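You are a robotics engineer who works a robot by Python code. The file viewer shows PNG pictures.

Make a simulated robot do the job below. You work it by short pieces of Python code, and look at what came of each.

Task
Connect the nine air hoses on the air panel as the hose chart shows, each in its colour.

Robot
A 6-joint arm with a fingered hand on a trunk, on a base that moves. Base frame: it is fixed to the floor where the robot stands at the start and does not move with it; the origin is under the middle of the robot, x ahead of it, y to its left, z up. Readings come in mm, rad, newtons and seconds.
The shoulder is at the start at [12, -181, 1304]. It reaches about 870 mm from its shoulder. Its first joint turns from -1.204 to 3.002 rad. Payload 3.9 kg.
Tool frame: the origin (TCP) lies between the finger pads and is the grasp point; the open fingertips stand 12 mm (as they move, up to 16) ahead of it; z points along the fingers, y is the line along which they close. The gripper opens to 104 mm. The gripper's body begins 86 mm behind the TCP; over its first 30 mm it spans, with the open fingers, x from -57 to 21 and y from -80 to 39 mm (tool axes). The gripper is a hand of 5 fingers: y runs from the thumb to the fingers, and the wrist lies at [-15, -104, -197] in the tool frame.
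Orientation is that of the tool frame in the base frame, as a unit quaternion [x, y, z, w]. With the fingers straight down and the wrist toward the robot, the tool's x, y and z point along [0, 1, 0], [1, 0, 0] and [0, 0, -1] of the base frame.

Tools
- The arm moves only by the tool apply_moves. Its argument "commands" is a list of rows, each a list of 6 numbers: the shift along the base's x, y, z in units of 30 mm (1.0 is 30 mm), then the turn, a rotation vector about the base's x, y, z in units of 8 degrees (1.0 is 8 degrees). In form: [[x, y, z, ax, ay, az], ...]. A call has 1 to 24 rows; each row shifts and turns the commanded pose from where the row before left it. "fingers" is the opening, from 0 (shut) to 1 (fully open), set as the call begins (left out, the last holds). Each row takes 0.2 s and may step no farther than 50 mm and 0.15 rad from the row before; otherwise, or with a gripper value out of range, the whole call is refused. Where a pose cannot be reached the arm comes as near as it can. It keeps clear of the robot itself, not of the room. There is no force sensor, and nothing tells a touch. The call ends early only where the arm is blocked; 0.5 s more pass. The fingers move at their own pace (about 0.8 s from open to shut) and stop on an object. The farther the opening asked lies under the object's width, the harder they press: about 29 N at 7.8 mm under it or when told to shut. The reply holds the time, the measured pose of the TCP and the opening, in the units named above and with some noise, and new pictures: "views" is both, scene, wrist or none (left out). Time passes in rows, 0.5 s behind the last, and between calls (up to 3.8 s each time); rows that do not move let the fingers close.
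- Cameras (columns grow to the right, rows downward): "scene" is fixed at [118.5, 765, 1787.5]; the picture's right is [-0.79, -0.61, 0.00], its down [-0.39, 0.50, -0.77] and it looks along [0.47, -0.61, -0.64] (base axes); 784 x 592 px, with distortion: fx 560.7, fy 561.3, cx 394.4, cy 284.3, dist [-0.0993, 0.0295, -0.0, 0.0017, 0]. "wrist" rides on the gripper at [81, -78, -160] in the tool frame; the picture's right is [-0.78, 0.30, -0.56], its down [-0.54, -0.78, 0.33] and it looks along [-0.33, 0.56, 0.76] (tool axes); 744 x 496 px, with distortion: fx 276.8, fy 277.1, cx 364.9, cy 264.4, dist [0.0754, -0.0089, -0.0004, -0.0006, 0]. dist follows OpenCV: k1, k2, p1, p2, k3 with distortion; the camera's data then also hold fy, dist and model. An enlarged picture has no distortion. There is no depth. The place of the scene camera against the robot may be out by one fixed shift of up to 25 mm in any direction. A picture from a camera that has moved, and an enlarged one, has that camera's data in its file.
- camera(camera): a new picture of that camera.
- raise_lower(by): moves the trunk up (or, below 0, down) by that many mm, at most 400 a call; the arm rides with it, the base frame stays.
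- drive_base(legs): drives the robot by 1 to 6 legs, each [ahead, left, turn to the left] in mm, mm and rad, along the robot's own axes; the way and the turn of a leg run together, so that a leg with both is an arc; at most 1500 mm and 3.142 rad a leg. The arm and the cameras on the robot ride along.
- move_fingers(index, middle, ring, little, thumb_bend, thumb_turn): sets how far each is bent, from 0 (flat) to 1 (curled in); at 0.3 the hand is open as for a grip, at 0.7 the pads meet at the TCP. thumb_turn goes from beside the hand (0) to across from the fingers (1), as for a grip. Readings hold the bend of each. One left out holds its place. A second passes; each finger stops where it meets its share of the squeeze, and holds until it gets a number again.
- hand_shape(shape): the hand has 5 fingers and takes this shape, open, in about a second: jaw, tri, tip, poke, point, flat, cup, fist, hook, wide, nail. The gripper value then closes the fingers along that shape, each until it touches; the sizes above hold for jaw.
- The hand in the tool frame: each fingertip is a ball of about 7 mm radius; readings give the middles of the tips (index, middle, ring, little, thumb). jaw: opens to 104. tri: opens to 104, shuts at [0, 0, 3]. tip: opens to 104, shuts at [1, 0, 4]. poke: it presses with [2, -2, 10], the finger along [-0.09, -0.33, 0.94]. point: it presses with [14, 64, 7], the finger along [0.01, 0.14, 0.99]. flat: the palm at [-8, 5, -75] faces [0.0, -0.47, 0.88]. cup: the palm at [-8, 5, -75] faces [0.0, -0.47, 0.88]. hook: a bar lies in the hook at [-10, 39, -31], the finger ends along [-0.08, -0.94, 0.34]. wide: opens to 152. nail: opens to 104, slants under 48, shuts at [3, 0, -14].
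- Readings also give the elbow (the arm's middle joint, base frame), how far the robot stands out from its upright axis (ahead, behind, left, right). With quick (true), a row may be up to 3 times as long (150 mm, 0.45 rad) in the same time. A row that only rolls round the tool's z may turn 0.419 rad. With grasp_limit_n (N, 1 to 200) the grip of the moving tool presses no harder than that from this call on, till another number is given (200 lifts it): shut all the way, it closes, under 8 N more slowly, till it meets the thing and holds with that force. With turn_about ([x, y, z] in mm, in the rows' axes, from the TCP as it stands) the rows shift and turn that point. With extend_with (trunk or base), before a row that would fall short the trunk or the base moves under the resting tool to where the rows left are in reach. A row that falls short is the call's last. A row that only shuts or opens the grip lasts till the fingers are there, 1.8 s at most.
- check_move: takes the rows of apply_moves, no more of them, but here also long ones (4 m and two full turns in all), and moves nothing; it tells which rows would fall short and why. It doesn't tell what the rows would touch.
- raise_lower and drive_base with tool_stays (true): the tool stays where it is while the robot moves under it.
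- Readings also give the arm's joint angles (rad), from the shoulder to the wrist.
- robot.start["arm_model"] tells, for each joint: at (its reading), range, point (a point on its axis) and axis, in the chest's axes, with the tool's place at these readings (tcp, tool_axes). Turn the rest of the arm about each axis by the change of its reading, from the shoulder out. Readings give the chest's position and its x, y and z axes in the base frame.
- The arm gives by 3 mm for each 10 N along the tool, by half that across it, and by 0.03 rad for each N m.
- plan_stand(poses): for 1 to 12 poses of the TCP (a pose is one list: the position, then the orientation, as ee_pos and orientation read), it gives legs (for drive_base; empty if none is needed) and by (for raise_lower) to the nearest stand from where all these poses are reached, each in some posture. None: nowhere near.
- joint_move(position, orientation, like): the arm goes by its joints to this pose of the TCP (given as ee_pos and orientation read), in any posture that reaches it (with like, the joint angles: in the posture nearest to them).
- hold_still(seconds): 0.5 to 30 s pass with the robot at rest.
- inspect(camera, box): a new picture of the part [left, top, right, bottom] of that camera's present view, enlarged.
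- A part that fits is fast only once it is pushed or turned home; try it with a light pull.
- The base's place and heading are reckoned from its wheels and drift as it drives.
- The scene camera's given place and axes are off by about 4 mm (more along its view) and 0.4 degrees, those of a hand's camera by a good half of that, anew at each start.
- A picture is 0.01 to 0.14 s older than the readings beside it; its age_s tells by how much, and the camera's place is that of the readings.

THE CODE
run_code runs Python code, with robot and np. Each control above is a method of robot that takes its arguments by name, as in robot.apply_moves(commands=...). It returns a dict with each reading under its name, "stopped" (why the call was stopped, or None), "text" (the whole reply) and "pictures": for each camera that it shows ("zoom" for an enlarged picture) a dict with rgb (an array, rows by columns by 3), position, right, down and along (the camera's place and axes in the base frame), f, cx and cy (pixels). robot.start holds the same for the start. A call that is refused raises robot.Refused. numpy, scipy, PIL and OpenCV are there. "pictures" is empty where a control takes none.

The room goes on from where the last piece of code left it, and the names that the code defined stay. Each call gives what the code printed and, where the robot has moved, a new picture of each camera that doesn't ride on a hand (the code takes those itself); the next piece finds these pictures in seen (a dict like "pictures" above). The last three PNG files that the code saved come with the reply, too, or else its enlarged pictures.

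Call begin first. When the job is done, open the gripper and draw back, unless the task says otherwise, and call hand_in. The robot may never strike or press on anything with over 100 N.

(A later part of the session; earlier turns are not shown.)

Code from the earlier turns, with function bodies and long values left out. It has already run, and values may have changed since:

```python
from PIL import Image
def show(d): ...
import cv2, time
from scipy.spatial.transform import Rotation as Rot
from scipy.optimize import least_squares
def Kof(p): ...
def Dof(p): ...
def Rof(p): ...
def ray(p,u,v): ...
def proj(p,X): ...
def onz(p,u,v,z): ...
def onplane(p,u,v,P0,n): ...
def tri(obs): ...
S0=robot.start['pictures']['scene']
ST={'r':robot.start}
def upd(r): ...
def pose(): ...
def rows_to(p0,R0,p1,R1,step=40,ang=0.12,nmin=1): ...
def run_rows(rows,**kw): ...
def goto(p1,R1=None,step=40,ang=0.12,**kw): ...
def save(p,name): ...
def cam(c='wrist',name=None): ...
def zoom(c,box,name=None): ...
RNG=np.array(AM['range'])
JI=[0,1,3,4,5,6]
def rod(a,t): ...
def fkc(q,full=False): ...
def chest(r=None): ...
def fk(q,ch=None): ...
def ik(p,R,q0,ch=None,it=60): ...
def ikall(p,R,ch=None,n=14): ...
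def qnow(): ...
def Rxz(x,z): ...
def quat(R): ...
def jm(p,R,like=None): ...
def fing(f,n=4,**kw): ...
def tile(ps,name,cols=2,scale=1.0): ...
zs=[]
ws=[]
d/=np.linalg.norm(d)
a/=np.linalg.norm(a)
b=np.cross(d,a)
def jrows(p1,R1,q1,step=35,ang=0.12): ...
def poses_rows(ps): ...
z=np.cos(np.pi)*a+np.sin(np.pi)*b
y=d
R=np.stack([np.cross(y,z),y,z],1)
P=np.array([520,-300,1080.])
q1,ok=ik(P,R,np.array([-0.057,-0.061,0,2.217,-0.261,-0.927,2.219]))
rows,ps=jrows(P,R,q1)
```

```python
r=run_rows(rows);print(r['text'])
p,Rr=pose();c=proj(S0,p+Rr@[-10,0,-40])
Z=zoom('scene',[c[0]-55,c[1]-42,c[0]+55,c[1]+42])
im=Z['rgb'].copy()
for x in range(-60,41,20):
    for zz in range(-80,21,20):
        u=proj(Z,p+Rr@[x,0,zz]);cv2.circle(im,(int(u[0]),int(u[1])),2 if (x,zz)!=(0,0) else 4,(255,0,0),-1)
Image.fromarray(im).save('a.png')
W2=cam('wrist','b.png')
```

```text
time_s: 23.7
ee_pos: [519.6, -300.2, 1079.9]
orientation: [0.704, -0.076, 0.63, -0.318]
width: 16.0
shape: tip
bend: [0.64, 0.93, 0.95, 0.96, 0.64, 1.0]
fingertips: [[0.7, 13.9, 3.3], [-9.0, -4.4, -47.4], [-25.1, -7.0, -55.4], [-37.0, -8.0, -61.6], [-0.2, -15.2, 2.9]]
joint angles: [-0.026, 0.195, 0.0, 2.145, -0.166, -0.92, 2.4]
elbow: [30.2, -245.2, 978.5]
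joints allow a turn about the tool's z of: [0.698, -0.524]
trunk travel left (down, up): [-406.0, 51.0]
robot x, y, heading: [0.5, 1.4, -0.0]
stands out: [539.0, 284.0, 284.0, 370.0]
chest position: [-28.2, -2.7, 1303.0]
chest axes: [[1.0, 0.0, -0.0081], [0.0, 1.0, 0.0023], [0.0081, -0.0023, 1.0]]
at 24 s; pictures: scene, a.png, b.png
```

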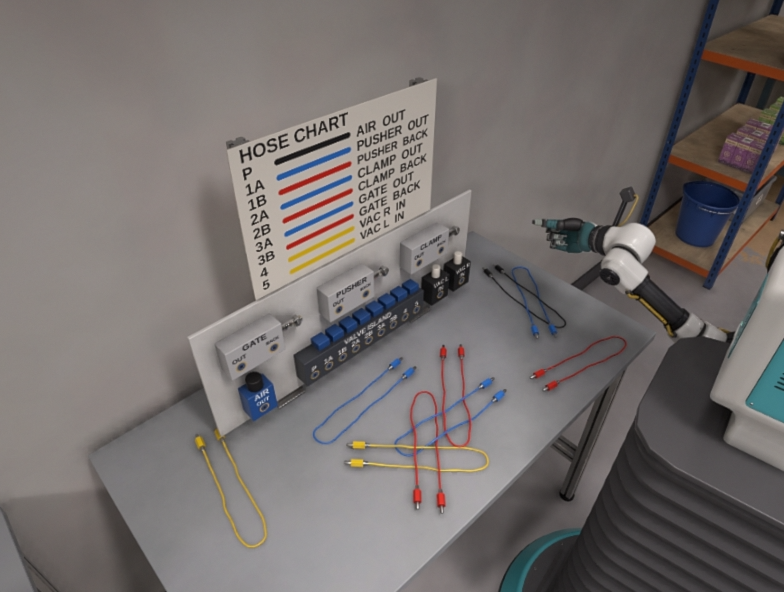

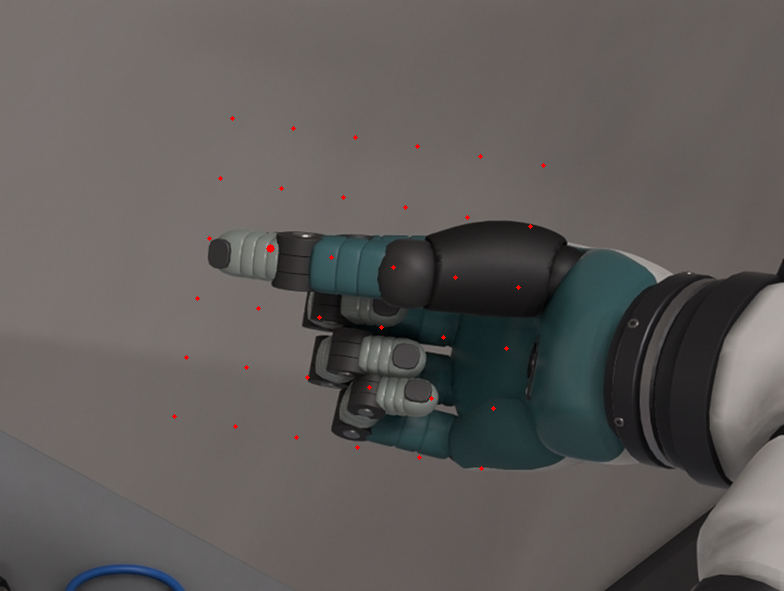

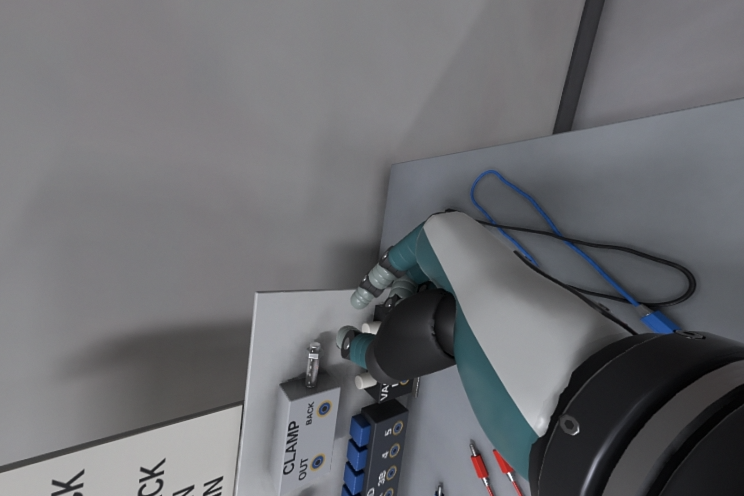

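```python
def Rgrasp(yaw,tilt=35,roll=0,pitch=0):
    # plug axis a at yaw (deg); tool z tilted toward the stem; roll about the plug axis
    ya=np.radians(yaw);t=np.radians(tilt)
    a=np.array([np.cos(ya),np.sin(ya),0]);up=np.array([0,0,1.])
    R=Rxz(a*np.cos(t)+up*np.sin(t),a*np.sin(t)-up*np.cos(t))
    return rod(a,np.radians(roll))@R
def margin(q):
    m=np.minimum(q-RNG[:,0],RNG[:,1]-q)[JI]; return m.min()
C0=chest()
t0=time.time()
for dz in [0,-120]:
  ch=(C0[0]+[0,0,dz],C0[1])
  for P in [(350,-300),(450,-300),(550,-300),(450,-450),(450,-150)]:
    line=''
    for yaw in range(-180,180,30):
        s=ikall([P[0],P[1],803],Rgrasp(yaw),ch,n=8)
        s=[q for q in s if q[1]<1.5]
        line+=' %4d:%-4s'%(yaw,''.join(sorted(('N' if q[5]<0 else 'P') if margin(q)>0.1 else ('n' if q[5]<0 else 'p') for q in s)))
    print(dz,P,line)
print(time.time()-t0)
```

```text
0 (350, -300)  -180:p    -150:     -120:      -90:      -60:Np    -30:NP      0:NP     30:N      60:NP     90:NP    120:NP    150:NP  
0 (450, -300)  -180:     -150:     -120:      -90:      -60:np    -30:NP      0:NP     30:N      60:NP     90:NP    120:NP    150:    
0 (550, -300)  -180:     -150:     -120:      -90:      -60:      -30:NP      0:NP     30:N      60:Np     90:NP    120:      150:    
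0 (450, -450)  -180:     -150:     -120:      -90:      -60:NP    -30:NP      0:N      30:NP     60:NP     90:NP    120:      150:    
0 (450, -150)  -180:     -150:     -120:      -90:      -60:p     -30:p       0:P      30:np     60:NP     90:Np    120:NP    150:NP  
-120 (350, -300)  -180:     -150:     -120:      -90:      -60:n     -30:NP      0:Np     30:N      60:N      90:PP    120:NP    150:NP  
-120 (450, -300)  -180:     -150:     -120:      -90:      -60:n     -30:NP      0:Np     30:N      60:NP     90:Np    120:NP    150:Pn  
-120 (550, -300)  -180:     -150:     -120:      -90:      -60:Np    -30:NP      0:NP     30:N      60:NP     90:NP    120:NP    150:    
-120 (450, -450)  -180:     -150:     -120:      -90:      -60:n     -30:Np      0:N      30:NP     60:Np     90:NP    120:N     150:    
-120 (450, -150)  -180:     -150:     -120:      -90:      -60:      -30:        0:       30:p      60:NP     90:Np    120:NP    150:Pn  
40.35261869430542
at 24 s; pictures: none, as the robot has not moved
```

```python
Za=zoom('wrist',[270,390,410,485]);Zb=zoom('wrist',[420,415,545,496])
tile([Za,Zb],'a.png',1)
print(Za['f'],W2['position'])
```

```text
1501.5 [ 365.3 -336.2 1190.4]
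at 24 s; pictures: a.png
```

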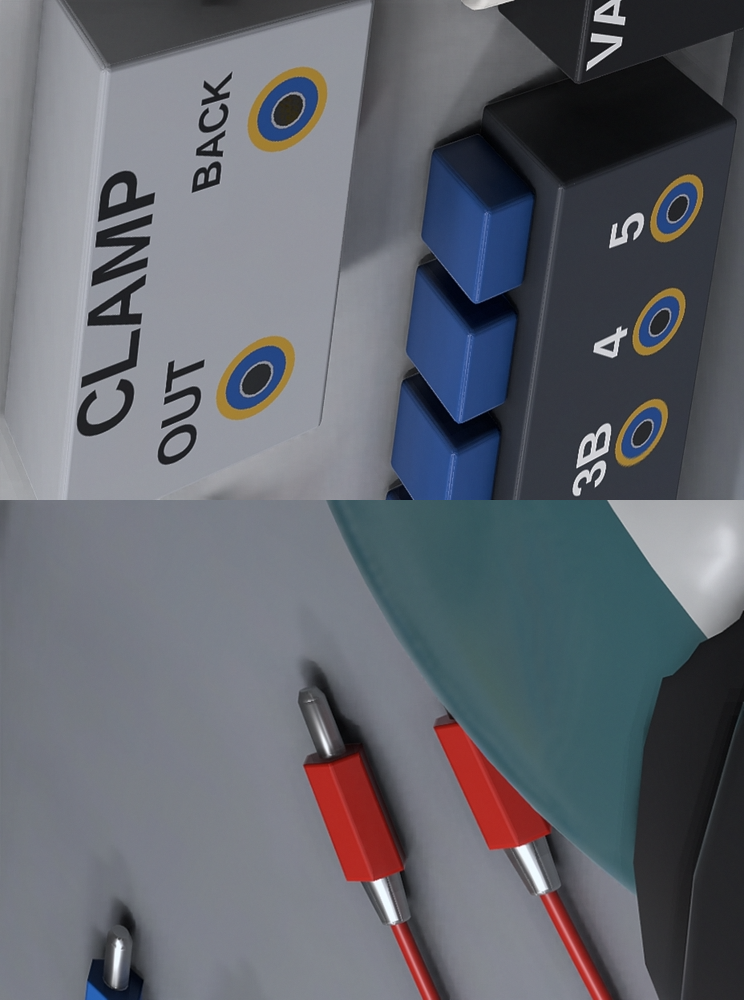

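```python
def rings(p,minarea=60):
    im=p['rgb'];hsv=cv2.cvtColor(im,cv2.COLOR_RGB2HSV).astype(int)
    f=cv2.GaussianBlur(im.astype(np.float32),(0,0),0.8)
    yb=((f[...,0]+f[...,1])/2-f[...,2])/(f.sum(2)/3+10)
    ym=((yb>0.3)&(f[...,1]>0.55*f[...,0])).astype(np.uint8)
    cs,h=cv2.findContours(ym,cv2.RETR_CCOMP,cv2.CHAIN_APPROX_NONE);out=[]
    if h is None: return out
    for c,hh in zip(cs,h[0]):
        if hh[3]<0 or len(c)<20 or cv2.contourArea(c)<minarea: continue
        o=cs[hh[3]];e=cv2.fitEllipse(c);eo=cv2.fitEllipse(o)
        ar=np.pi*e[1][0]*e[1][1]/4;aro=np.pi*eo[1][0]*eo[1][1]/4
        if abs(cv2.contourArea(c)/ar-1)>0.05 or abs(cv2.contourArea(o)/aro-1)>0.05: continue
        if not 0.4<ar/aro<0.8: continue
        m=np.zeros(ym.shape,np.uint8);cv2.drawContours(m,[c],0,1,-1)
        if (yb[m>0]<-0.3).mean()<0.25: continue
        if np.hypot(e[0][0]-eo[0][0],e[0][1]-eo[0][1])>0.06*max(eo[1]): continue
        out.append(dict(uv=(np.array(e[0])+eo[0])/2,e=e,eo=eo))
    return out
for x in rings(Za): print(x)
Zs=zoom('scene',[370,230,500,328],'a.png')
for x in rings(Zs): print(x)
A=[];B=[]
for i in range(6):
    r=upd(robot.hold_still(seconds=0.5));A.append(r['ee_pos']+r['orientation']);p=cam();B.append(np.r_[p['position'],p['along']])
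print(np.array(A));print(np.array(B))
print(robot.camera(camera='wrist').keys())
```

```text
{'uv': array([641.07 , 432.217]), 'e': ((641.0982666015625, 432.3650817871094), (31.364229202270508, 60.52203369140625), 33.54823303222656), 'eo': ((641.0419921875, 432.06988525390625), (38.61123275756836, 76.36772155761719), 33.12955093383789)}
{'uv': array([255.185, 377.314]), 'e': ((255.319580078125, 377.12982177734375), (45.993438720703125, 77.76884460449219), 41.4125862121582), 'eo': ((255.05093383789062, 377.49908447265625), (56.6622428894043, 98.31216430664062), 41.12830352783203)}
{'uv': array([658.528, 321.211]), 'e': ((658.5950317382812, 321.19000244140625), (32.40102767944336, 59.940975189208984), 33.82082748413086), 'eo': ((658.4608764648438, 321.2324523925781), (40.256019592285156, 76.05856323242188), 32.73261260986328)}
{'uv': array([676.416, 207.695]), 'e': ((676.49462890625, 207.5352783203125), (33.72908401489258, 59.64402770996094), 32.290958404541016), 'eo': ((676.3380126953125, 207.8546905517578), (41.75603485107422, 75.68052673339844), 31.681961059570312)}
{'uv': array([287.097, 108.791]), 'e': ((287.24066162109375, 108.62235260009766), (50.31870651245117, 76.40191650390625), 40.70216369628906), 'eo': ((286.95379638671875, 108.95909118652344), (62.57219314575195, 96.29283142089844), 40.273948669433594)}
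{'uv': array([141.123, 568.433]), 'e': ((140.96278381347656, 568.7100219726562), (23.916748046875, 43.325252532958984), 36.491207122802734), 'eo': ((141.28396606445312, 568.1561279296875), (29.963869094848633, 54.143768310546875), 37.510841369628906)}
{'uv': array([211.51, 523.35]), 'e': ((211.53732299804688, 523.3456420898438), (23.252151489257812, 42.541603088378906), 35.4777946472168), 'eo': ((211.4818878173828, 523.3549194335938), (29.040590286254883, 54.447696685791016), 35.5299186706543)}
{'uv': array([279.968, 479.343]), 'e': ((280.0273742675781, 479.3510437011719), (22.7579345703125, 42.027706146240234), 34.87194061279297), 'eo': ((279.90960693359375, 479.3343505859375), (28.234277725219727, 53.7620849609375), 34.73668670654297)}
{'uv': array([422.715, 387.685]), 'e': ((422.78338623046875, 387.7302551269531), (21.156518936157227, 40.74437713623047), 33.54659652709961), 'eo': ((422.64703369140625, 387.63922119140625), (28.130617141723633, 53.68289566040039), 33.367610931396484)}
{'uv': array([551.837, 304.731]), 'e': ((551.8552856445312, 304.7625427246094), (20.13831329345703, 39.592735290527344), 32.56637954711914), 'eo': ((551.818115234375, 304.69879150390625), (26.688398361206055, 52.43195724487305), 32.197322845458984)}
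{'uv': array([295.413, 198.408]), 'e': ((295.46697998046875, 198.41598510742188), (25.474449157714844, 45.016422271728516), 32.2994384765625), 'eo': ((295.3587646484375, 198.4009552001953), (30.493810653686523, 55.9398078918457), 32.59890365600586)}
{'uv': array([427.588, 121.477]), 'e': ((427.6824035644531, 121.41728210449219), (24.054676055908203, 43.74504470825195), 31.43910789489746), 'eo': ((427.4934997558594, 121.53678894042969), (28.6093692779541, 54.66138458251953), 31.015609741210938)}
[[ 518.6   -299.5   1080.2      0.705   -0.075    0.63    -0.318]
 [ 518.6   -299.5   1080.2      0.705   -0.075    0.63    -0.318]
 [ 518.6   -299.6   1080.2      0.705   -0.075    0.63    -0.318]
 [ 518.6   -299.6   1080.2      0.705   -0.075    0.63    -0.318]
 [ 518.6   -299.6   1080.2      0.705   -0.075    0.63    -0.318]
 [ 518.6   -299.6   1080.2      0.705   -0.075    0.63    -0.318]]
[[ 364.2   -336.5   1191.3      0.811    0.001   -0.584]
 [ 364.3   -336.6   1191.3      0.811    0.002   -0.585]
 [ 364.3   -336.6   1191.3      0.811    0.002   -0.585]
 [ 364.3   -336.6   1191.3      0.811    0.002   -0.585]
 [ 364.3   -336.6   1191.3      0.811    0.002   -0.585]
 [ 364.3   -336.6   1191.3      0.811    0.002   -0.585]]
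dict_keys(['stopped', 'text', 'taken', 'pictures'])
at 27 s; pictures: scene, a.png
```

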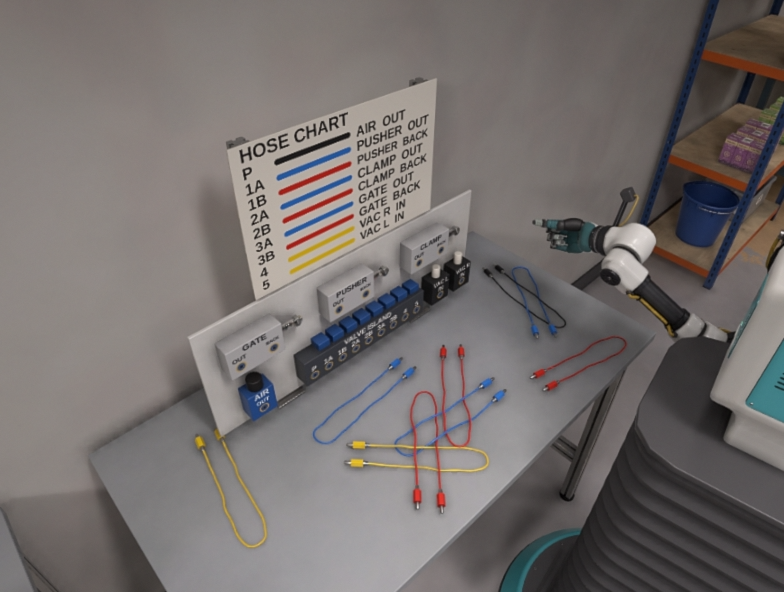

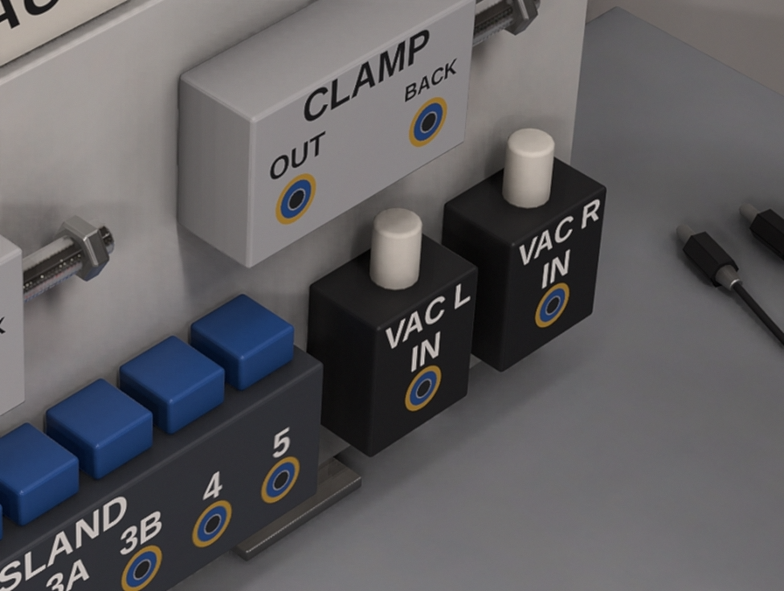

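```python
names=['P','1A','1B','2A','2B','3A','3B','4','5','AIR','GO','GB','PO','PB','CO','CB','VL','VR']
spx={'P':(314.5,374),'1A':(328,365),'1B':(341.5,357),'2A':(355,348.5),'2B':(368,340.5),'3A':(381,333),'3B':(393,325),'4':(405,317.5),'5':(417,310),'AIR':(264,406),'GO':(241,367),'GB':(275,347),'PO':(340,309),'PB':(367,293),'CO':(419,262),'CB':(442,249),'VL':(440,292),'VR':(460,277)}
PORT={n:onplane(S0,*spx[n],[675,-231,0],[0.987,-0.16,0]) for n in names}
def nrm(p,uv):
    o,d=ray(p,*uv);c=Rof(p).T@d;return c[:2]/c[2]
def see_ports(c,base=None,which=None,P=None,tol=12,half=None):
    base=base or cam(c);P=P or PORT;H,W=base['rgb'].shape[:2];res={}
    todo=[]
    for n in (which or names):
        cc=(P[n]-base['position'])@Rof(base)
        if cc[2]<50 or np.hypot(*cc[:2])/cc[2]>1.5: continue
        u=proj(base,P[n])
        if 12<u[0]<W-12 and 12<u[1]<H-12: todo.append((n,u))
    hw,hh=(W/12,H/12) if half is None else half
    while todo:
        u0=todo[0][1];grp=[t for t in todo if abs(t[1][0]-u0[0])<2*hw-30 and abs(t[1][1]-u0[1])<2*hh-30]
        while True:
            us=np.array([t[1] for t in grp])
            if np.ptp(us[:,0])<2*hw-30 and np.ptp(us[:,1])<2*hh-30: break
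            grp.pop(int(np.argmax(np.linalg.norm(us-u0,axis=1))))
        m=(us.min(0)+us.max(0))/2;m=np.clip(m,[hw,hh],[W-hw,H-hh])
        Z=zoom(c,[m[0]-hw,m[1]-hh,m[0]+hw,m[1]+hh])
        for x in rings(Z):
            o,d=ray(Z,*x['uv']);ds={n:np.linalg.norm(np.cross(P[n]-o,d)) for n in P};n=min(ds,key=ds.get)
            if ds[n]<tol: res[n]=dict(xy=nrm(Z,x['uv']),pos=np.array(Z['position'],float),R=Rof(Z))
        todo=[t for t in todo if t[0] not in [g[0] for g in grp] and t[0] not in res]
    return res
t0=time.time()
OS=see_ports('scene');print(len(OS),time.time()-t0)
OW=[see_ports('wrist',tol=19)];print(OW[0].keys())
for n in OW[0]:
    obs=[OS[n],OW[0][n]];A=np.zeros((3,3));bb=np.zeros(3)
    for o in obs:
        d=o['R']@np.r_[o['xy'],1];d/=np.linalg.norm(d);M=np.eye(3)-np.outer(d,d);A+=M;bb+=M@o['pos']
    print(n,np.linalg.solve(A,bb),PORT[n])
p,Rr=pose();w=cam();print(Rr.T@(w['position']-p));print((Rr.T@Rof(w)).T)
```

```text
18 9.079835176467896
dict_keys(['3B', 'CO', '4', '5', 'CB'])
3B [714.455   5.857 870.163] [713.623   7.253 867.718]
CO [ 701.223  -72.721 1013.008] [ 700.651  -72.762 1013.057]
4 [708.492 -32.337 869.92 ] [707.327 -31.58  867.081]
5 [702.55  -70.554 869.709] [700.831 -71.653 866.41 ]
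CB [ 689.976 -145.189 1012.648] [ 688.437 -148.111 1012.017]
[  81.889  -76.644 -157.926]
[[-0.777  0.296 -0.556]
 [-0.534 -0.777  0.332]
 [-0.333  0.555  0.762]]
at 27 s; pictures: 063_zoom.png, 064_zoom.png, 065_zoom.png
```

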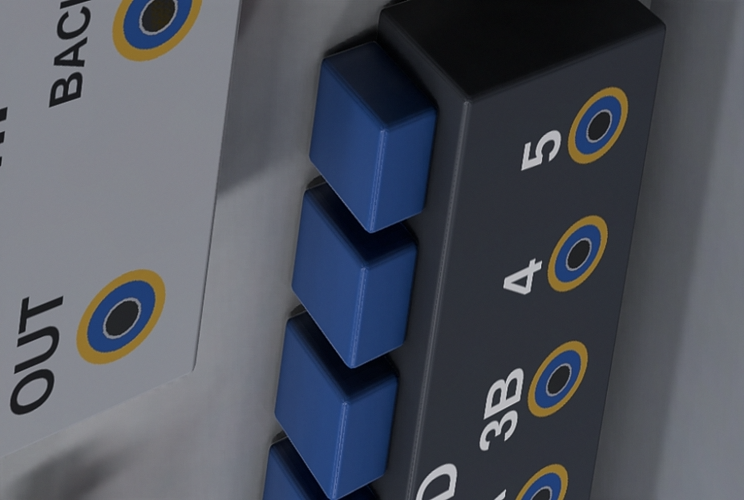

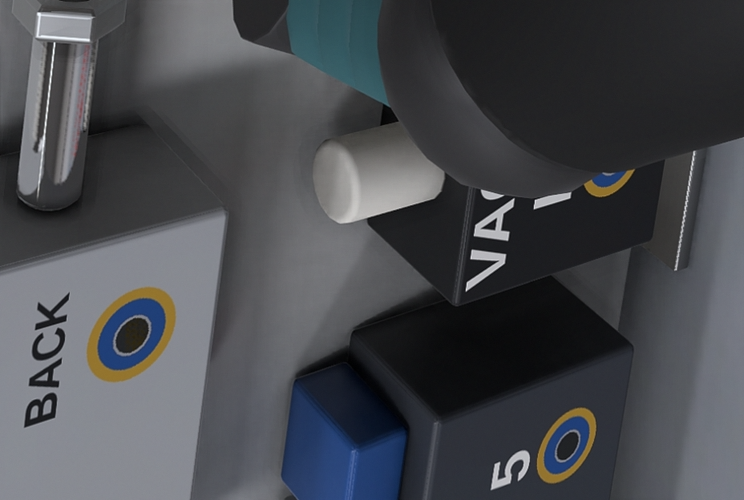

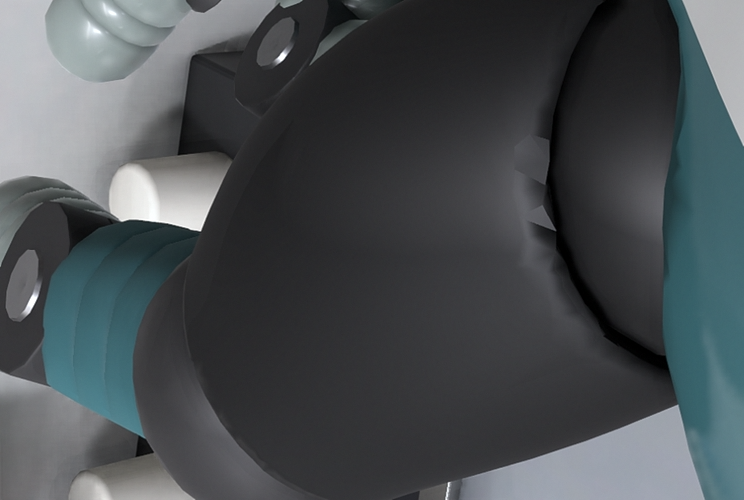

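```python
NP_=np.array([0.988,-0.155,0]);NP_/=np.linalg.norm(NP_);DP=705.0;ZT=795.
HP=[[0,0,10],[0,25,10],[0,-25,10],[24,45,-30],[24,-55,-40],[-38,40,-29],[-53,35,-40],[-58,30,-80],[24,40,-80],[-58,-68,-129],[24,-68,-129],[-58,10,-129],[24,10,-129],[0,-60,-40]]
HP+=[np.array([81,-78,-160])+np.array(s)*22 for s in [(1,0,0),(0,1,0),(0,-1,0),(0,0,1),(0,0,-1),(.7,0,.7),(.7,0,-.7),(.7,.7,0),(.7,-.7,0)]]+[[100,-100,-185]]
HP+=[np.array([-15,-104,-197])+np.array(s)*55 for s in [(1,0,0),(-1,0,0),(0,1,0),(0,-1,0),(0,0,1),(0,0,-1)]]
HP=np.array(HP,float)
def clear(p,R,skip=0):
    X=p+HP[skip:]@R.T;return (X[:,2].min()-ZT, DP-(X@NP_).max())
def pathclear(ps,skip=0): return np.min([clear(p,R,skip) for p,R in ps],0)
def dummy():
    Image.fromarray(np.zeros((4,4,3),np.uint8)).save('z.png')
def jgo(P,R,q1=None,minclear=(25,25),dry=False,step=35,ang=0.12,**kw):
    P=np.array(P,float)
    if q1 is None:
        q1,ok=ik(P,R,qnow())
        if not ok or q1[5]*qnow()[5]<0:
            s=[q for q in ikall(P,R) if q[5]*qnow()[5]>0 and q[1]<1.5]
            if not s: print('no ik');return None
            q1=min(s,key=lambda q:np.abs(q-qnow()).sum())
    rows,ps=jrows(P,R,q1,step,ang);c=pathclear(ps)
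    if dry or c[0]<minclear[0] or c[1]<minclear[1]: print('clear',c,'q',q1,len(rows),'NOT MOVED');return None
    t=robot.check_move(commands=rows[:24])['text']
    if not t.startswith('every row'): print(t.split('\n')[0][:400],'q',q1);return None
    return run_rows(rows,**kw)
def settle(s=1.0): return upd(robot.hold_still(seconds=s))
CT=[]
def calview():
    settle(1.5);p,Rr=pose();w=cam();CT.append(Rr.T@(w['position']-p));o=see_ports('wrist',w);OW.append(o);print(list(o),CT[-1],qnow());return w
ims=[]
for P,R in [([590,-300,930],Rgrasp(-9,40,0)),([590,-230,960],Rgrasp(10,45,25)),([590,-330,1020],Rgrasp(20,60,10))]:
    if jgo(P,R): ims.append(calview())
tile(ims,'a.png',2,0.8)
```

```text
[] [  82.141  -78.073 -159.588] [ 0.417 -0.117  0.     1.304 -0.915 -1.262  2.077]
['4', '5', 'CB', 'VL'] [  81.172  -77.461 -158.628] [ 0.363 -0.079  0.     1.669 -0.29  -1.354  1.782]
['VL'] [  80.827  -77.729 -160.735] [ 0.232  0.227  0.     1.813 -0.113 -1.044  1.763]
at 37 s; pictures: scene, a.png
```

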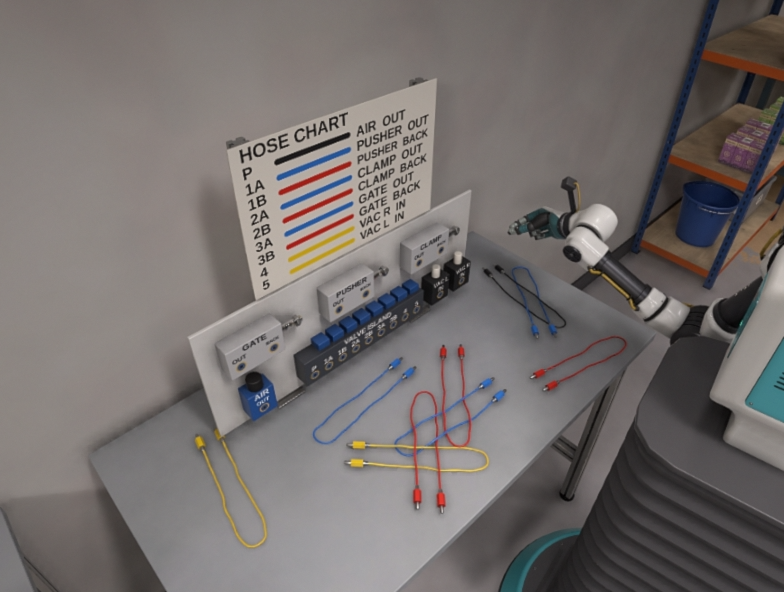

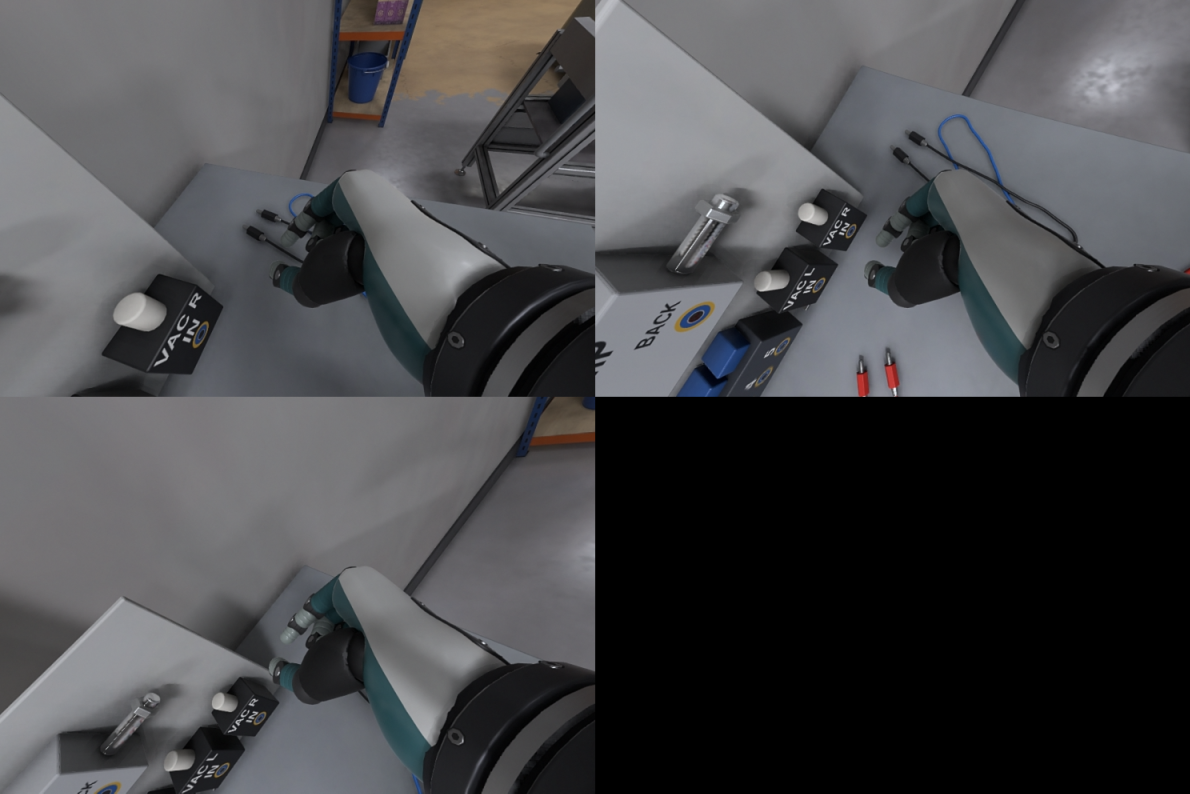

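```python
Rd=Rxz([0,1,0],[0,0,-1])
def Rv(yaw,up,roll=0): 
    R=Rot.from_euler('z',yaw,degrees=True).as_matrix()@Rot.from_euler('y',-up,degrees=True).as_matrix()@Rd
    return R@Rot.from_euler('z',roll,degrees=True).as_matrix()
ims=[]
for P,R in [([560,-300,960],Rv(15,30)),([560,-150,930],Rv(30,35)),([560,-60,960],Rv(45,30)),([580,-200,900],Rv(20,20,20))]:
    if jgo(P,R): ims.append(calview())
tile(ims,'a.png',2,0.8)
```

```text
['2B', '2A', '1B', '4', '3B', '3A', 'VL', '5', 'CO', 'CB'] [  79.953  -76.679 -159.55 ] [ 0.126  0.443  0.     1.838  0.658 -0.773 -0.19 ]
['2A', '1B', '1A', 'P', '3B', '3A', '2B', '5', '4', 'AIR', 'GB', 'PB', 'PO', 'CO', 'VL'] [  81.487  -77.061 -159.551] [ 0.148  0.105  0.     1.817  0.761 -0.85  -0.635]
['2A', '1B', '1A', 'P', '3A', '2B', 'AIR', 'GB', 'GO', 'PB', 'PO', 'VL'] [  80.037  -77.018 -160.162] [ 0.302 -0.08   0.     1.784  0.705 -1.196 -0.742]
['2B', '2A', '3B', '3A', '5', '4', 'CB', 'VL'] [  80.236  -76.585 -160.543] [ 0.236 -0.026  0.     1.67   0.082 -0.922  0.014]
at 51 s; pictures: scene, a.png
```

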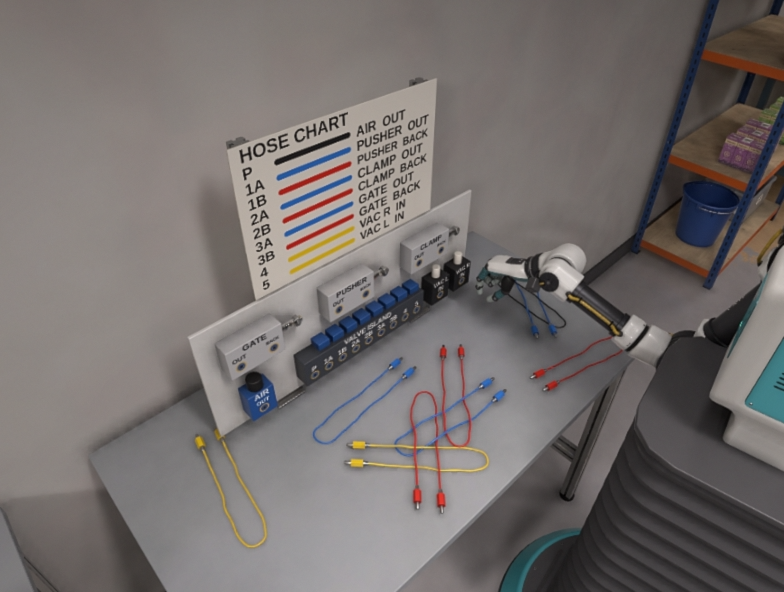

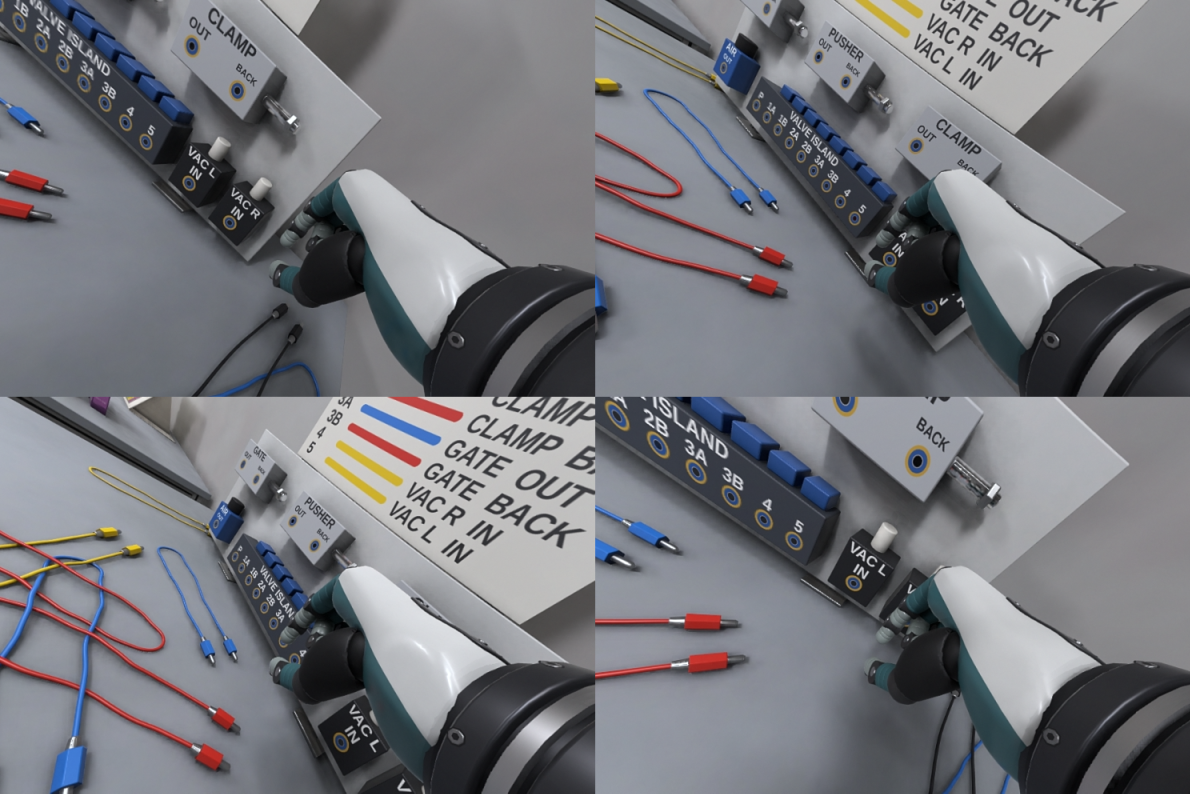

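```python
def BA(perview=None,verbose=True):
    nv=len(OW)
    def unpack(x):
        return x[:6],x[6:12],x[12:12+54].reshape(18,3),x[66:].reshape(-1,6)
    def res(x,det=False):
        mw,ms,P,pv=unpack(x);out=[];D=[]
        for k,V in enumerate(OW+[OS]):
            for n,o in V.items():
                m=ms if k==nv else mw+(pv[k] if perview else 0)
                R=o['R']@Rot.from_rotvec(m[3:]/1000).as_matrix();c=o['pos']+o['R']@m[:3]
                X=R.T@(P[names.index(n)]-c);e=(X[:2]/X[2]-o['xy'])
                out+=list(e*(561 if k==nv else 277)/0.08);D.append((k,n,e*X[2]))
        out+=list(mw[:3]/2.5)+list(mw[3:]/5)+list(ms[:3]/15)+list(ms[3:]/8)
        out+=list(((P-np.array([PORT[n] for n in names]))/100).ravel())
        out+=list((P[names.index('VR')]-P[names.index('VL')])[2:]/0.1)
        if perview: out+=list((pv[:,:3]/perview[0]).ravel())+list((pv[:,3:]/perview[1]).ravel())
        return D if det else np.array(out)
    x0=np.r_[np.zeros(12),np.array([PORT[n] for n in names]).ravel(),np.zeros(6*nv if perview else 0)]
    s=least_squares(res,x0);mw,ms,P,pv=unpack(s.x);D=res(s.x,True)
    if verbose:
        print('cost',s.cost,'wrist',mw,'scene',ms)
        for k in range(nv+1):
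            e=np.array([d[2] for d in D if d[0]==k])
            if len(e): print(k,len(e),e.mean(0),e.std(0),pv[k] if perview and k<nv else '')
    return mw,ms,P
mw,ms,P=BA()
mw,ms,P=BA((1,2))
for n,x in zip(names,P): print(n,x,x@NP_)
dummy()
```

```text
cost 1520.2692689177463 wrist [ 1.059 -1.329 -1.068 -3.281  6.626  0.599] scene [-12.605 -10.595  28.585  -4.324  19.962  -6.232]
0 5 [-0.091 -0.334] [0.144 0.483] 
2 4 [0.351 0.08 ] [0.136 0.141] 
3 1 [-0.528 -0.213] [0. 0.] 
4 10 [0.127 0.418] [0.215 0.218] 
5 15 [ 0.812 -0.05 ] [0.225 0.214] 
6 12 [-0.959  0.275] [0.261 0.306] 
7 8 [-0.343 -0.433] [0.102 0.147] 
8 18 [ 0.001 -0.   ] [0.184 0.157] 
cost 5.1807938616137825 wrist [ 1.425 -0.504 -0.219 -0.652  2.095 -0.434] scene [ 3.432 -2.651 13.531  1.359  5.619 -1.507]
0 5 [ 0.003 -0.   ] [0.026 0.014] [ 0.447  0.491 -0.438 -0.098  1.15  -1.102]
2 4 [-0.002  0.   ] [0.01  0.005] [-0.107  0.026  0.531 -0.272 -0.605 -0.502]
3 1 [-0.003 -0.002] [0. 0.] [-0.319 -0.275  0.097  0.434 -0.367  0.388]
4 10 [-0.  0.] [0.013 0.01 ] [ 0.71   0.188  0.111 -1.046  0.761  0.073]
5 15 [ 0.001 -0.001] [0.012 0.02 ] [0.429 0.112 0.039 0.262 0.893 0.429]
6 12 [-0.     0.001] [0.014 0.011] [-0.587 -0.072 -0.487  0.102 -0.79  -0.35 ]
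7 8 [-0.001 -0.001] [0.01  0.009] [-0.345 -0.551  0.113  0.513 -0.706  0.996]
8 18 [ 0. -0.] [0.028 0.031] 
P [741.648 224.377 875.101] 697.910964038856
1A [735.559 186.729 875.165] 697.7306949283798
1B [729.481 149.091 875.23 ] 697.5588343502891
2A [723.438 111.444 875.268] 697.4242060359875
2B [717.379  73.815 875.324] 697.2703741979808
3A [711.323  36.188 875.355] 697.1187657940196
3B [705.242  -1.505 875.416] 696.9536709354351
4 [699.21  -39.108 875.436] 696.8225581762905
5 [693.147 -76.727 875.501] 696.6628888259156
AIR [762.183 351.253 874.928] 698.5334972367157
GO [ 766.28   376.991 1015.326] 698.5918407308814
GB [ 754.753  305.644 1015.447] 698.2621648543825
PO [ 729.416  149.055 1015.617] 697.5005368555242
PB [ 717.869   77.736 1015.74 ] 697.1467554387502
CO [ 692.656  -78.708 1015.898] 696.4854070558291
CB [ 681.24  -149.937 1016.   ] 696.2467773468699
VL [ 679.925 -158.989  875.524] 696.350742133091
VR [ 667.272 -238.199  875.524] 696.126834429787
at 51 s; pictures: none, as the robot has not moved
```

```python
# panel frame W: X into the panel (ports at X=0), Y left, Z up
Pc=P.mean(0);_,_,Vt=np.linalg.svd(P-Pc);nW=Vt[2]*np.sign(Vt[2][0]);uW=P[0]-P[8];uW-=nW*(uW@nW);uW/=np.linalg.norm(uW);zW=np.cross(nW,uW)
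print(nW,uW,zW)
RBW=np.stack([nW,uW,zW],1);OB=P[names.index('2B')].copy();OW_=np.array([0,0,OB[2]])
PW={n:RBW.T@(x-OB)+OW_ for n,x in zip(names,P)}
for n in names: print(n,PW[n]); PW[n][0]=0
o=OS['P'];Rs=o['R']@Rot.from_rotvec(ms[3:]/1000).as_matrix();cs=o['pos']+o['R']@ms[:3]
SC_R=RBW.T@Rs;SC_p=RBW.T@(cs-OB)+OW_
MW=mw.copy()
# W = T.R @ odom + T.t
yw=np.arctan2(nW[1],nW[0]);TR=Rot.from_euler('z',-yw).as_matrix();TT={'R':TR,'t':OW_-TR@OB}
def setpose(p,R,c):
    p=dict(p);p['position']=c;p['right'],p['down'],p['along']=R.T;return p
def fixpic(p,c):
    if c=='scene': return setpose(p,SC_R,SC_p)
    R0=Rof(p);R=R0@Rot.from_rotvec(MW[3:]/1000).as_matrix();cc=np.array(p['position'])+R0@MW[:3]
    return setpose(p,TT['R']@R,TT['R']@cc+TT['t'])
def cam(c='wrist',name=None):
    p=fixpic(robot.camera(camera=c)['pictures'][c],c)
    if name: save(p,name)
    return p
def zoom(c,box,name=None):
    p=fixpic(robot.inspect(camera=c,box=[float(b) for b in box])['pictures']['zoom'],c)
    if name: save(p,name)
    return p
SW=cam('scene')
def zoomat(c,X,k=6,name=None,base=None):
    base=base or (SW if c=='scene' else cam(c));H,W=base['rgb'].shape[:2];u=proj(base,X);hw,hh=W/2/k,H/2/k
    u=np.clip(u,[hw,hh],[W-hw,H-hh]);return zoom(c,[u[0]-hw,u[1]-hh,u[0]+hw,u[1]+hh],name)
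def pose():
    r=ST['r']; return TT['R']@np.array(r['ee_pos'],float)+TT['t'],TT['R']@Rot.from_quat(r['orientation']).as_matrix()
def chest(r=None):
    r=r or ST['r']; return TT['R']@np.array(r['chest position'],float)+TT['t'],TT['R']@np.array(r['chest axes'],float).T
def rows_odom(rows): return [list(map(float,np.r_[TT['R'].T@r[:3],TT['R'].T@r[3:]])) for r in np.array(rows,float)]
def run_rows(rows,**kw):
    r=None;rows=rows_odom(rows)
    for i in range(0,len(rows),24):
        r=upd(robot.apply_moves(commands=rows[i:i+24],**kw))
        if r.get('stopped'): break
    return r
def chk(rows):
    rows=rows_odom(rows)
    if len(rows)>24:
        k=int(np.ceil(len(rows)/24));rr=[]
        for i in range(0,len(rows),k):
            g=np.array(rows[i:i+k]);R=Rot.identity()
            for x in g: R=Rot.from_rotvec(np.radians(x[3:]*8))*R
            rr.append(list(map(float,np.r_[g[:,:3].sum(0),np.degrees(R.as_rotvec())/8])))
        rows=rr
    return robot.check_move(commands=rows)['text']
def jm(p,R,like=None):
    kw={} if like is None else dict(like=[float(a) for a in like])
    return upd(robot.joint_move(position=[float(a) for a in TT['R'].T@(np.array(p)-TT['t'])],orientation=quat(TT['R'].T@R),**kw))
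NP_=np.array([1.,0,0]);DP=0.
def jgo(P,R,q1=None,minclear=(25,25),dry=False,step=35,ang=0.12,**kw):
    P=np.array(P,float)
    if q1 is None:
        q1,ok=ik(P,R,qnow())
        if not ok or q1[5]*qnow()[5]<0:
            s=[q for q in ikall(P,R) if q[5]*qnow()[5]>0 and q[1]<1.5]
            if not s: print('no ik');return None
            q1=min(s,key=lambda q:np.abs(q-qnow()).sum())
    rows,ps=jrows(P,R,q1,step,ang);c=pathclear(ps)
    if dry or c[0]<minclear[0] or c[1]<minclear[1]: print('clear',c,'q',q1,len(rows),'NOT MOVED');return None
    t=chk(rows)
    if not t.startswith('every row'): print(t.split('\n')[0][:400],'q',q1);return None
    return run_rows(rows,**kw)
PORT=PW
def pnp(obs,sig=(1.5,2.5),verbose=True):
    o0=list(obs.values())[0];R0_,c0=o0['R'],o0['pos']
    def res(x):
        R=Rot.from_rotvec(x[3:]/1000).as_matrix()@R0_;c=c0+x[:3];out=[]
        for n,o in obs.items():
            X=R.T@(PW[n]-c);out+=list((X[:2]/X[2]-o['xy'])*277/0.06)
        return np.r_[out,x[:3]/sig[0],x[3:]/sig[1]]
    s=least_squares(res,np.zeros(6))
    if verbose: print('pnp',list(obs),s.x,'cost %.1f'%s.cost)
    return Rot.from_rotvec(s.x[3:]/1000).as_matrix()@R0_,c0+s.x[:3],s.x
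w=cam();ob=see_ports('wrist',w);Rw,cw,_=pnp(ob)
X=onz(SW,461,351,803);print(X)
Za=setpose(zoomat('wrist',X,6,'a.png',w),Rw,cw);Zb=zoomat('scene',X,6,'b.png')
```

```text
[ 0.987 -0.159  0.001] [ 0.159  0.987 -0.001] [-0.     0.001  1.   ]
P [  0.    152.506 875.301]
1A [ -0.02  114.368 875.315]
1B [ -0.032  76.243 875.33 ]
2A [ -0.006  38.114 875.318]
2B [  0.      0.    875.324]
3A [  0.008 -38.111 875.305]
3B [  0.004 -76.292 875.316]
4 [   0.032 -114.376  875.285]
5 [   0.033 -152.48   875.301]
AIR [  0.083 281.032 875.297]
GO [   0.129  306.91  1015.729]
GB [   0.102  234.637 1015.755]
PO [   0.007   76.012 1015.717]
PB [  -0.044    3.764 1015.745]
CO [  -0.04  -154.699 1015.695]
CB [   0.025 -226.837 1015.702]
VL [   0.07  -235.798  875.214]
VR [   0.183 -316.012  875.109]
pnp ['2B', '2A', '3B', '3A', '5', '4', 'CB', 'VL'] [ 0.33   0.39  -0.058  2.639  0.6   -0.078] cost 1.3
[-122.845 -184.186  803.   ]
at 51 s; pictures: a.png, b.png
```

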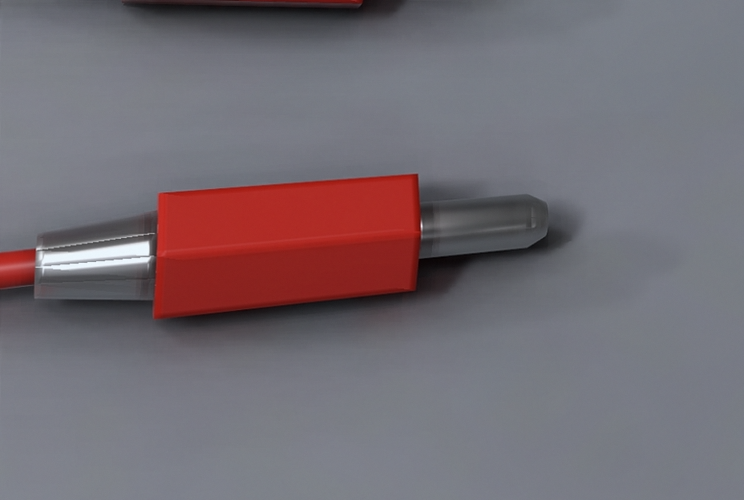

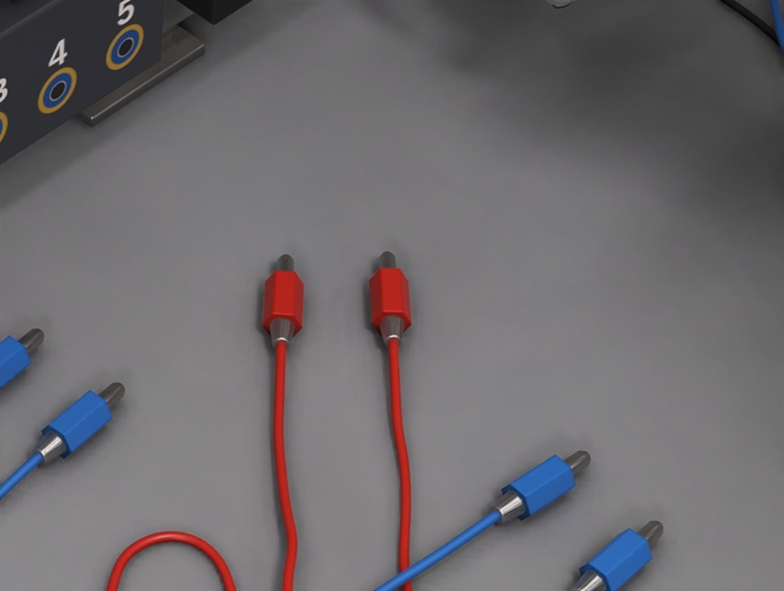

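```python
def cscore(im,col):
    f=im.astype(np.float32);R,G,B=f[...,0],f[...,1],f[...,2];s=f.sum(2)/3+12
    if col=='r': return (R-np.maximum(G,B))/s/0.7
    if col=='b': return np.minimum((B-R)/s/0.55,(B-G)/s/0.22)
    if col=='y': return (np.minimum(R,G*1.25)-B)/s/0.55
    if col=='k': return 42/(f.max(2)+1)
def cmask(p,col): return (cv2.GaussianBlur(cscore(p['rgb'],col),(0,0),0.7)>1).astype(np.uint8)
def axes_of(yaw,pitch,roll):
    return Rot.from_euler('ZYX',[yaw,-pitch,roll]).as_matrix()
def hexpts(c,A,L,r):
    an=np.arange(6)*np.pi/3
    return np.array([c+A@[s*L/2,r*np.cos(a),r*np.sin(a)] for s in(-1,1) for a in an])
def pj(p,X):
    c=(np.atleast_2d(X)-p['position'])@Rof(p);return c[:,:2]/c[:,2:]*p['f']+[p['cx'],p['cy']]
def hull_sd(uv,pts):
    h=uv[cv2.convexHull(uv.astype(np.float32),returnPoints=False)[:,0]]
    e=np.roll(h,-1,0)-h;n=np.stack([e[:,1],-e[:,0]],1);n/=np.linalg.norm(n,axis=1)[:,None]+1e-9
    n*=np.sign(((h-h.mean(0))*n).sum(1))[:,None]
    return (pts@n.T-(h*n).sum(1)).max(1)
def blob(p,col,X,op=2.6):
    m=cmask(p,col);s=p['f']/((X-p['position'])@p['along']);k=max(3,int(op*2*s)|1)
    m=cv2.morphologyEx(m,cv2.MORPH_CLOSE,np.ones((3,3),np.uint8))
    core=cv2.morphologyEx(m,cv2.MORPH_OPEN,cv2.getStructuringElement(cv2.MORPH_ELLIPSE,(k,k)))
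    n,lab,st,ce=cv2.connectedComponentsWithStats(core)
    if n<2: return None
    u=pj(p,X)[0];j=1+np.argmin(np.linalg.norm(ce[1:]-u,axis=1))
    mm=m&cv2.dilate((lab==j).astype(np.uint8),cv2.getStructuringElement(cv2.MORPH_ELLIPSE,(int(2.4*s)|1,)*2))
    c=max(cv2.findContours(mm,cv2.RETR_EXTERNAL,cv2.CHAIN_APPROX_NONE)[0],key=len)[:,0].astype(float)
    return c,s
cs_=[blob(p,'r',X) for p in (Za,Zb)]
def res(x):
    H=hexpts(x[:3],axes_of(*x[3:6]),x[6],x[7])
    return np.concatenate([(hull_sd(pj(p,H),c[::max(1,len(c)//150)])+0.5)/s for p,(c,s) in zip((Za,Zb),cs_)])
s=least_squares(res,np.r_[X,-0.6,0,0,28,8],loss='soft_l1',f_scale=0.2);print(s.x,np.std(s.fun))
c=s.x[:3];A=axes_of(*s.x[3:6])
def along_axis(p,u,v,c,a):
    o,d=ray(p,u,v);M=np.stack([a,-d],1);t=np.linalg.lstsq(M,o-c,rcond=None)[0];return t[0],np.linalg.norm(c+a*t[0]-o-d*t[1])
for n,uv in dict(tip=(546,219),ch1=(530,194),ch2=(529,249),t1=(547,205),t2=(546,235),cone_end1=(36,236),cone_end2=(34,297),cone1=(157,212),cone2=(154,300),h1=(5,252),h2=(5,289)).items(): print(n,along_axis(Za,*uv,c,A[:,0]))
for x in rings(zoomat('wrist',PW['5'],6,None,w)): print(x['eo'][1],x['e'][1])
Zc=zoomat('wrist',PW['5'],6,'a.png',w);print(Zc['f']/((PW['5']-Zc['position'])@Zc['along']))
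```

```text
[-127.946 -178.176  806.284   -0.804    0.031   -0.206   24.29     7.521] 1.4516782753698323
tip (np.float64(25.940954698944807), np.float64(0.06722638057979062))
ch1 (np.float64(24.187579205243814), np.float64(3.2703889086004123))
ch2 (np.float64(24.078457317213395), np.float64(3.6071789899277222))
t1 (np.float64(26.051502919161482), np.float64(1.686449667635912))
t2 (np.float64(25.93637106486419), np.float64(2.079613532142016))
cone_end1 (np.float64(-22.379840032324726), np.float64(3.5332424626913954))
cone_end2 (np.float64(-22.327731821963344), np.float64(3.060193094868306))
cone1 (np.float64(-12.211686186737909), np.float64(5.021917786305653))
cone2 (np.float64(-12.221255085458495), np.float64(4.809017932523887))
h1 (np.float64(-24.839725108171585), np.float64(2.1048967834403713))
h2 (np.float64(-24.703207530902116), np.float64(1.8742088282216853))
(106.68097686767578, 151.09255981445312) (83.71491241455078, 117.69835662841797)
(105.46622467041016, 161.39317321777344) (82.78387451171875, 124.92829132080078)
6.420183939660756
at 51 s; pictures: a.png
```

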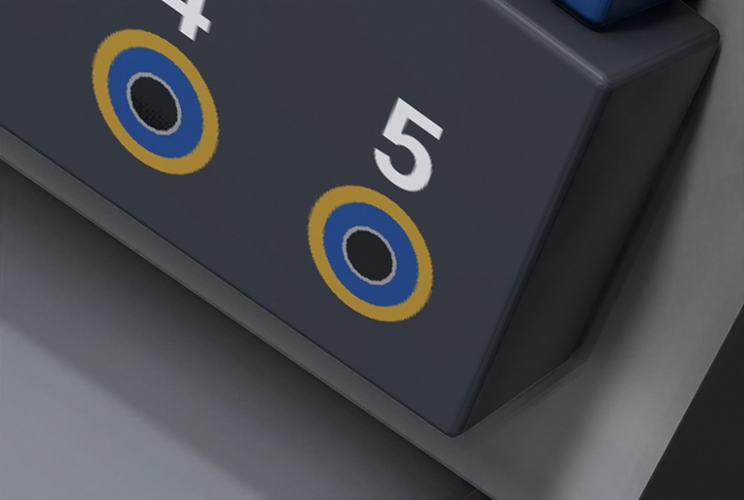

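```python
def draw_hex(im,p,H,colr=(0,255,0)):
    u=pj(p,H)
    for i in range(6):
        for a,b in [(i,(i+1)%6),(6+i,6+(i+1)%6),(i,6+i)]:
            cv2.line(im,tuple((u[a]*8).astype(int)),tuple((u[b]*8).astype(int)),colr,1,cv2.LINE_AA,3)
out=[]
for p,(c,sc) in zip((Za,Zb),cs_):
    im=p['rgb'].copy();im[c[:,1].astype(int),c[:,0].astype(int)]=(255,255,0)
    draw_hex(im,p,hexpts(s.x[:3],axes_of(*s.x[3:6]),s.x[6],s.x[7]));out.append(im[100:420,100:620])
tile(out,'a.png')
print(tri([(Za,546,219),(Zb,387,255)]),tri([(Za,35,266),(Zb,393,339)]))
print(tri([(Za,546,219),(Zb,286,258)]),tri([(Za,35,266),(Zb,281,343)]))
```

```text
(array([-109.805, -196.766,  806.509]), array([0.084, 0.084])) (array([-143.681, -162.646,  807.877]), array([0.378, 0.378]))
(array([ -78.322, -186.15 ,  774.398]), array([13.11, 13.11])) (array([-116.864, -146.444,  780.616]), array([16.321, 16.321]))
at 51 s; pictures: a.png
```

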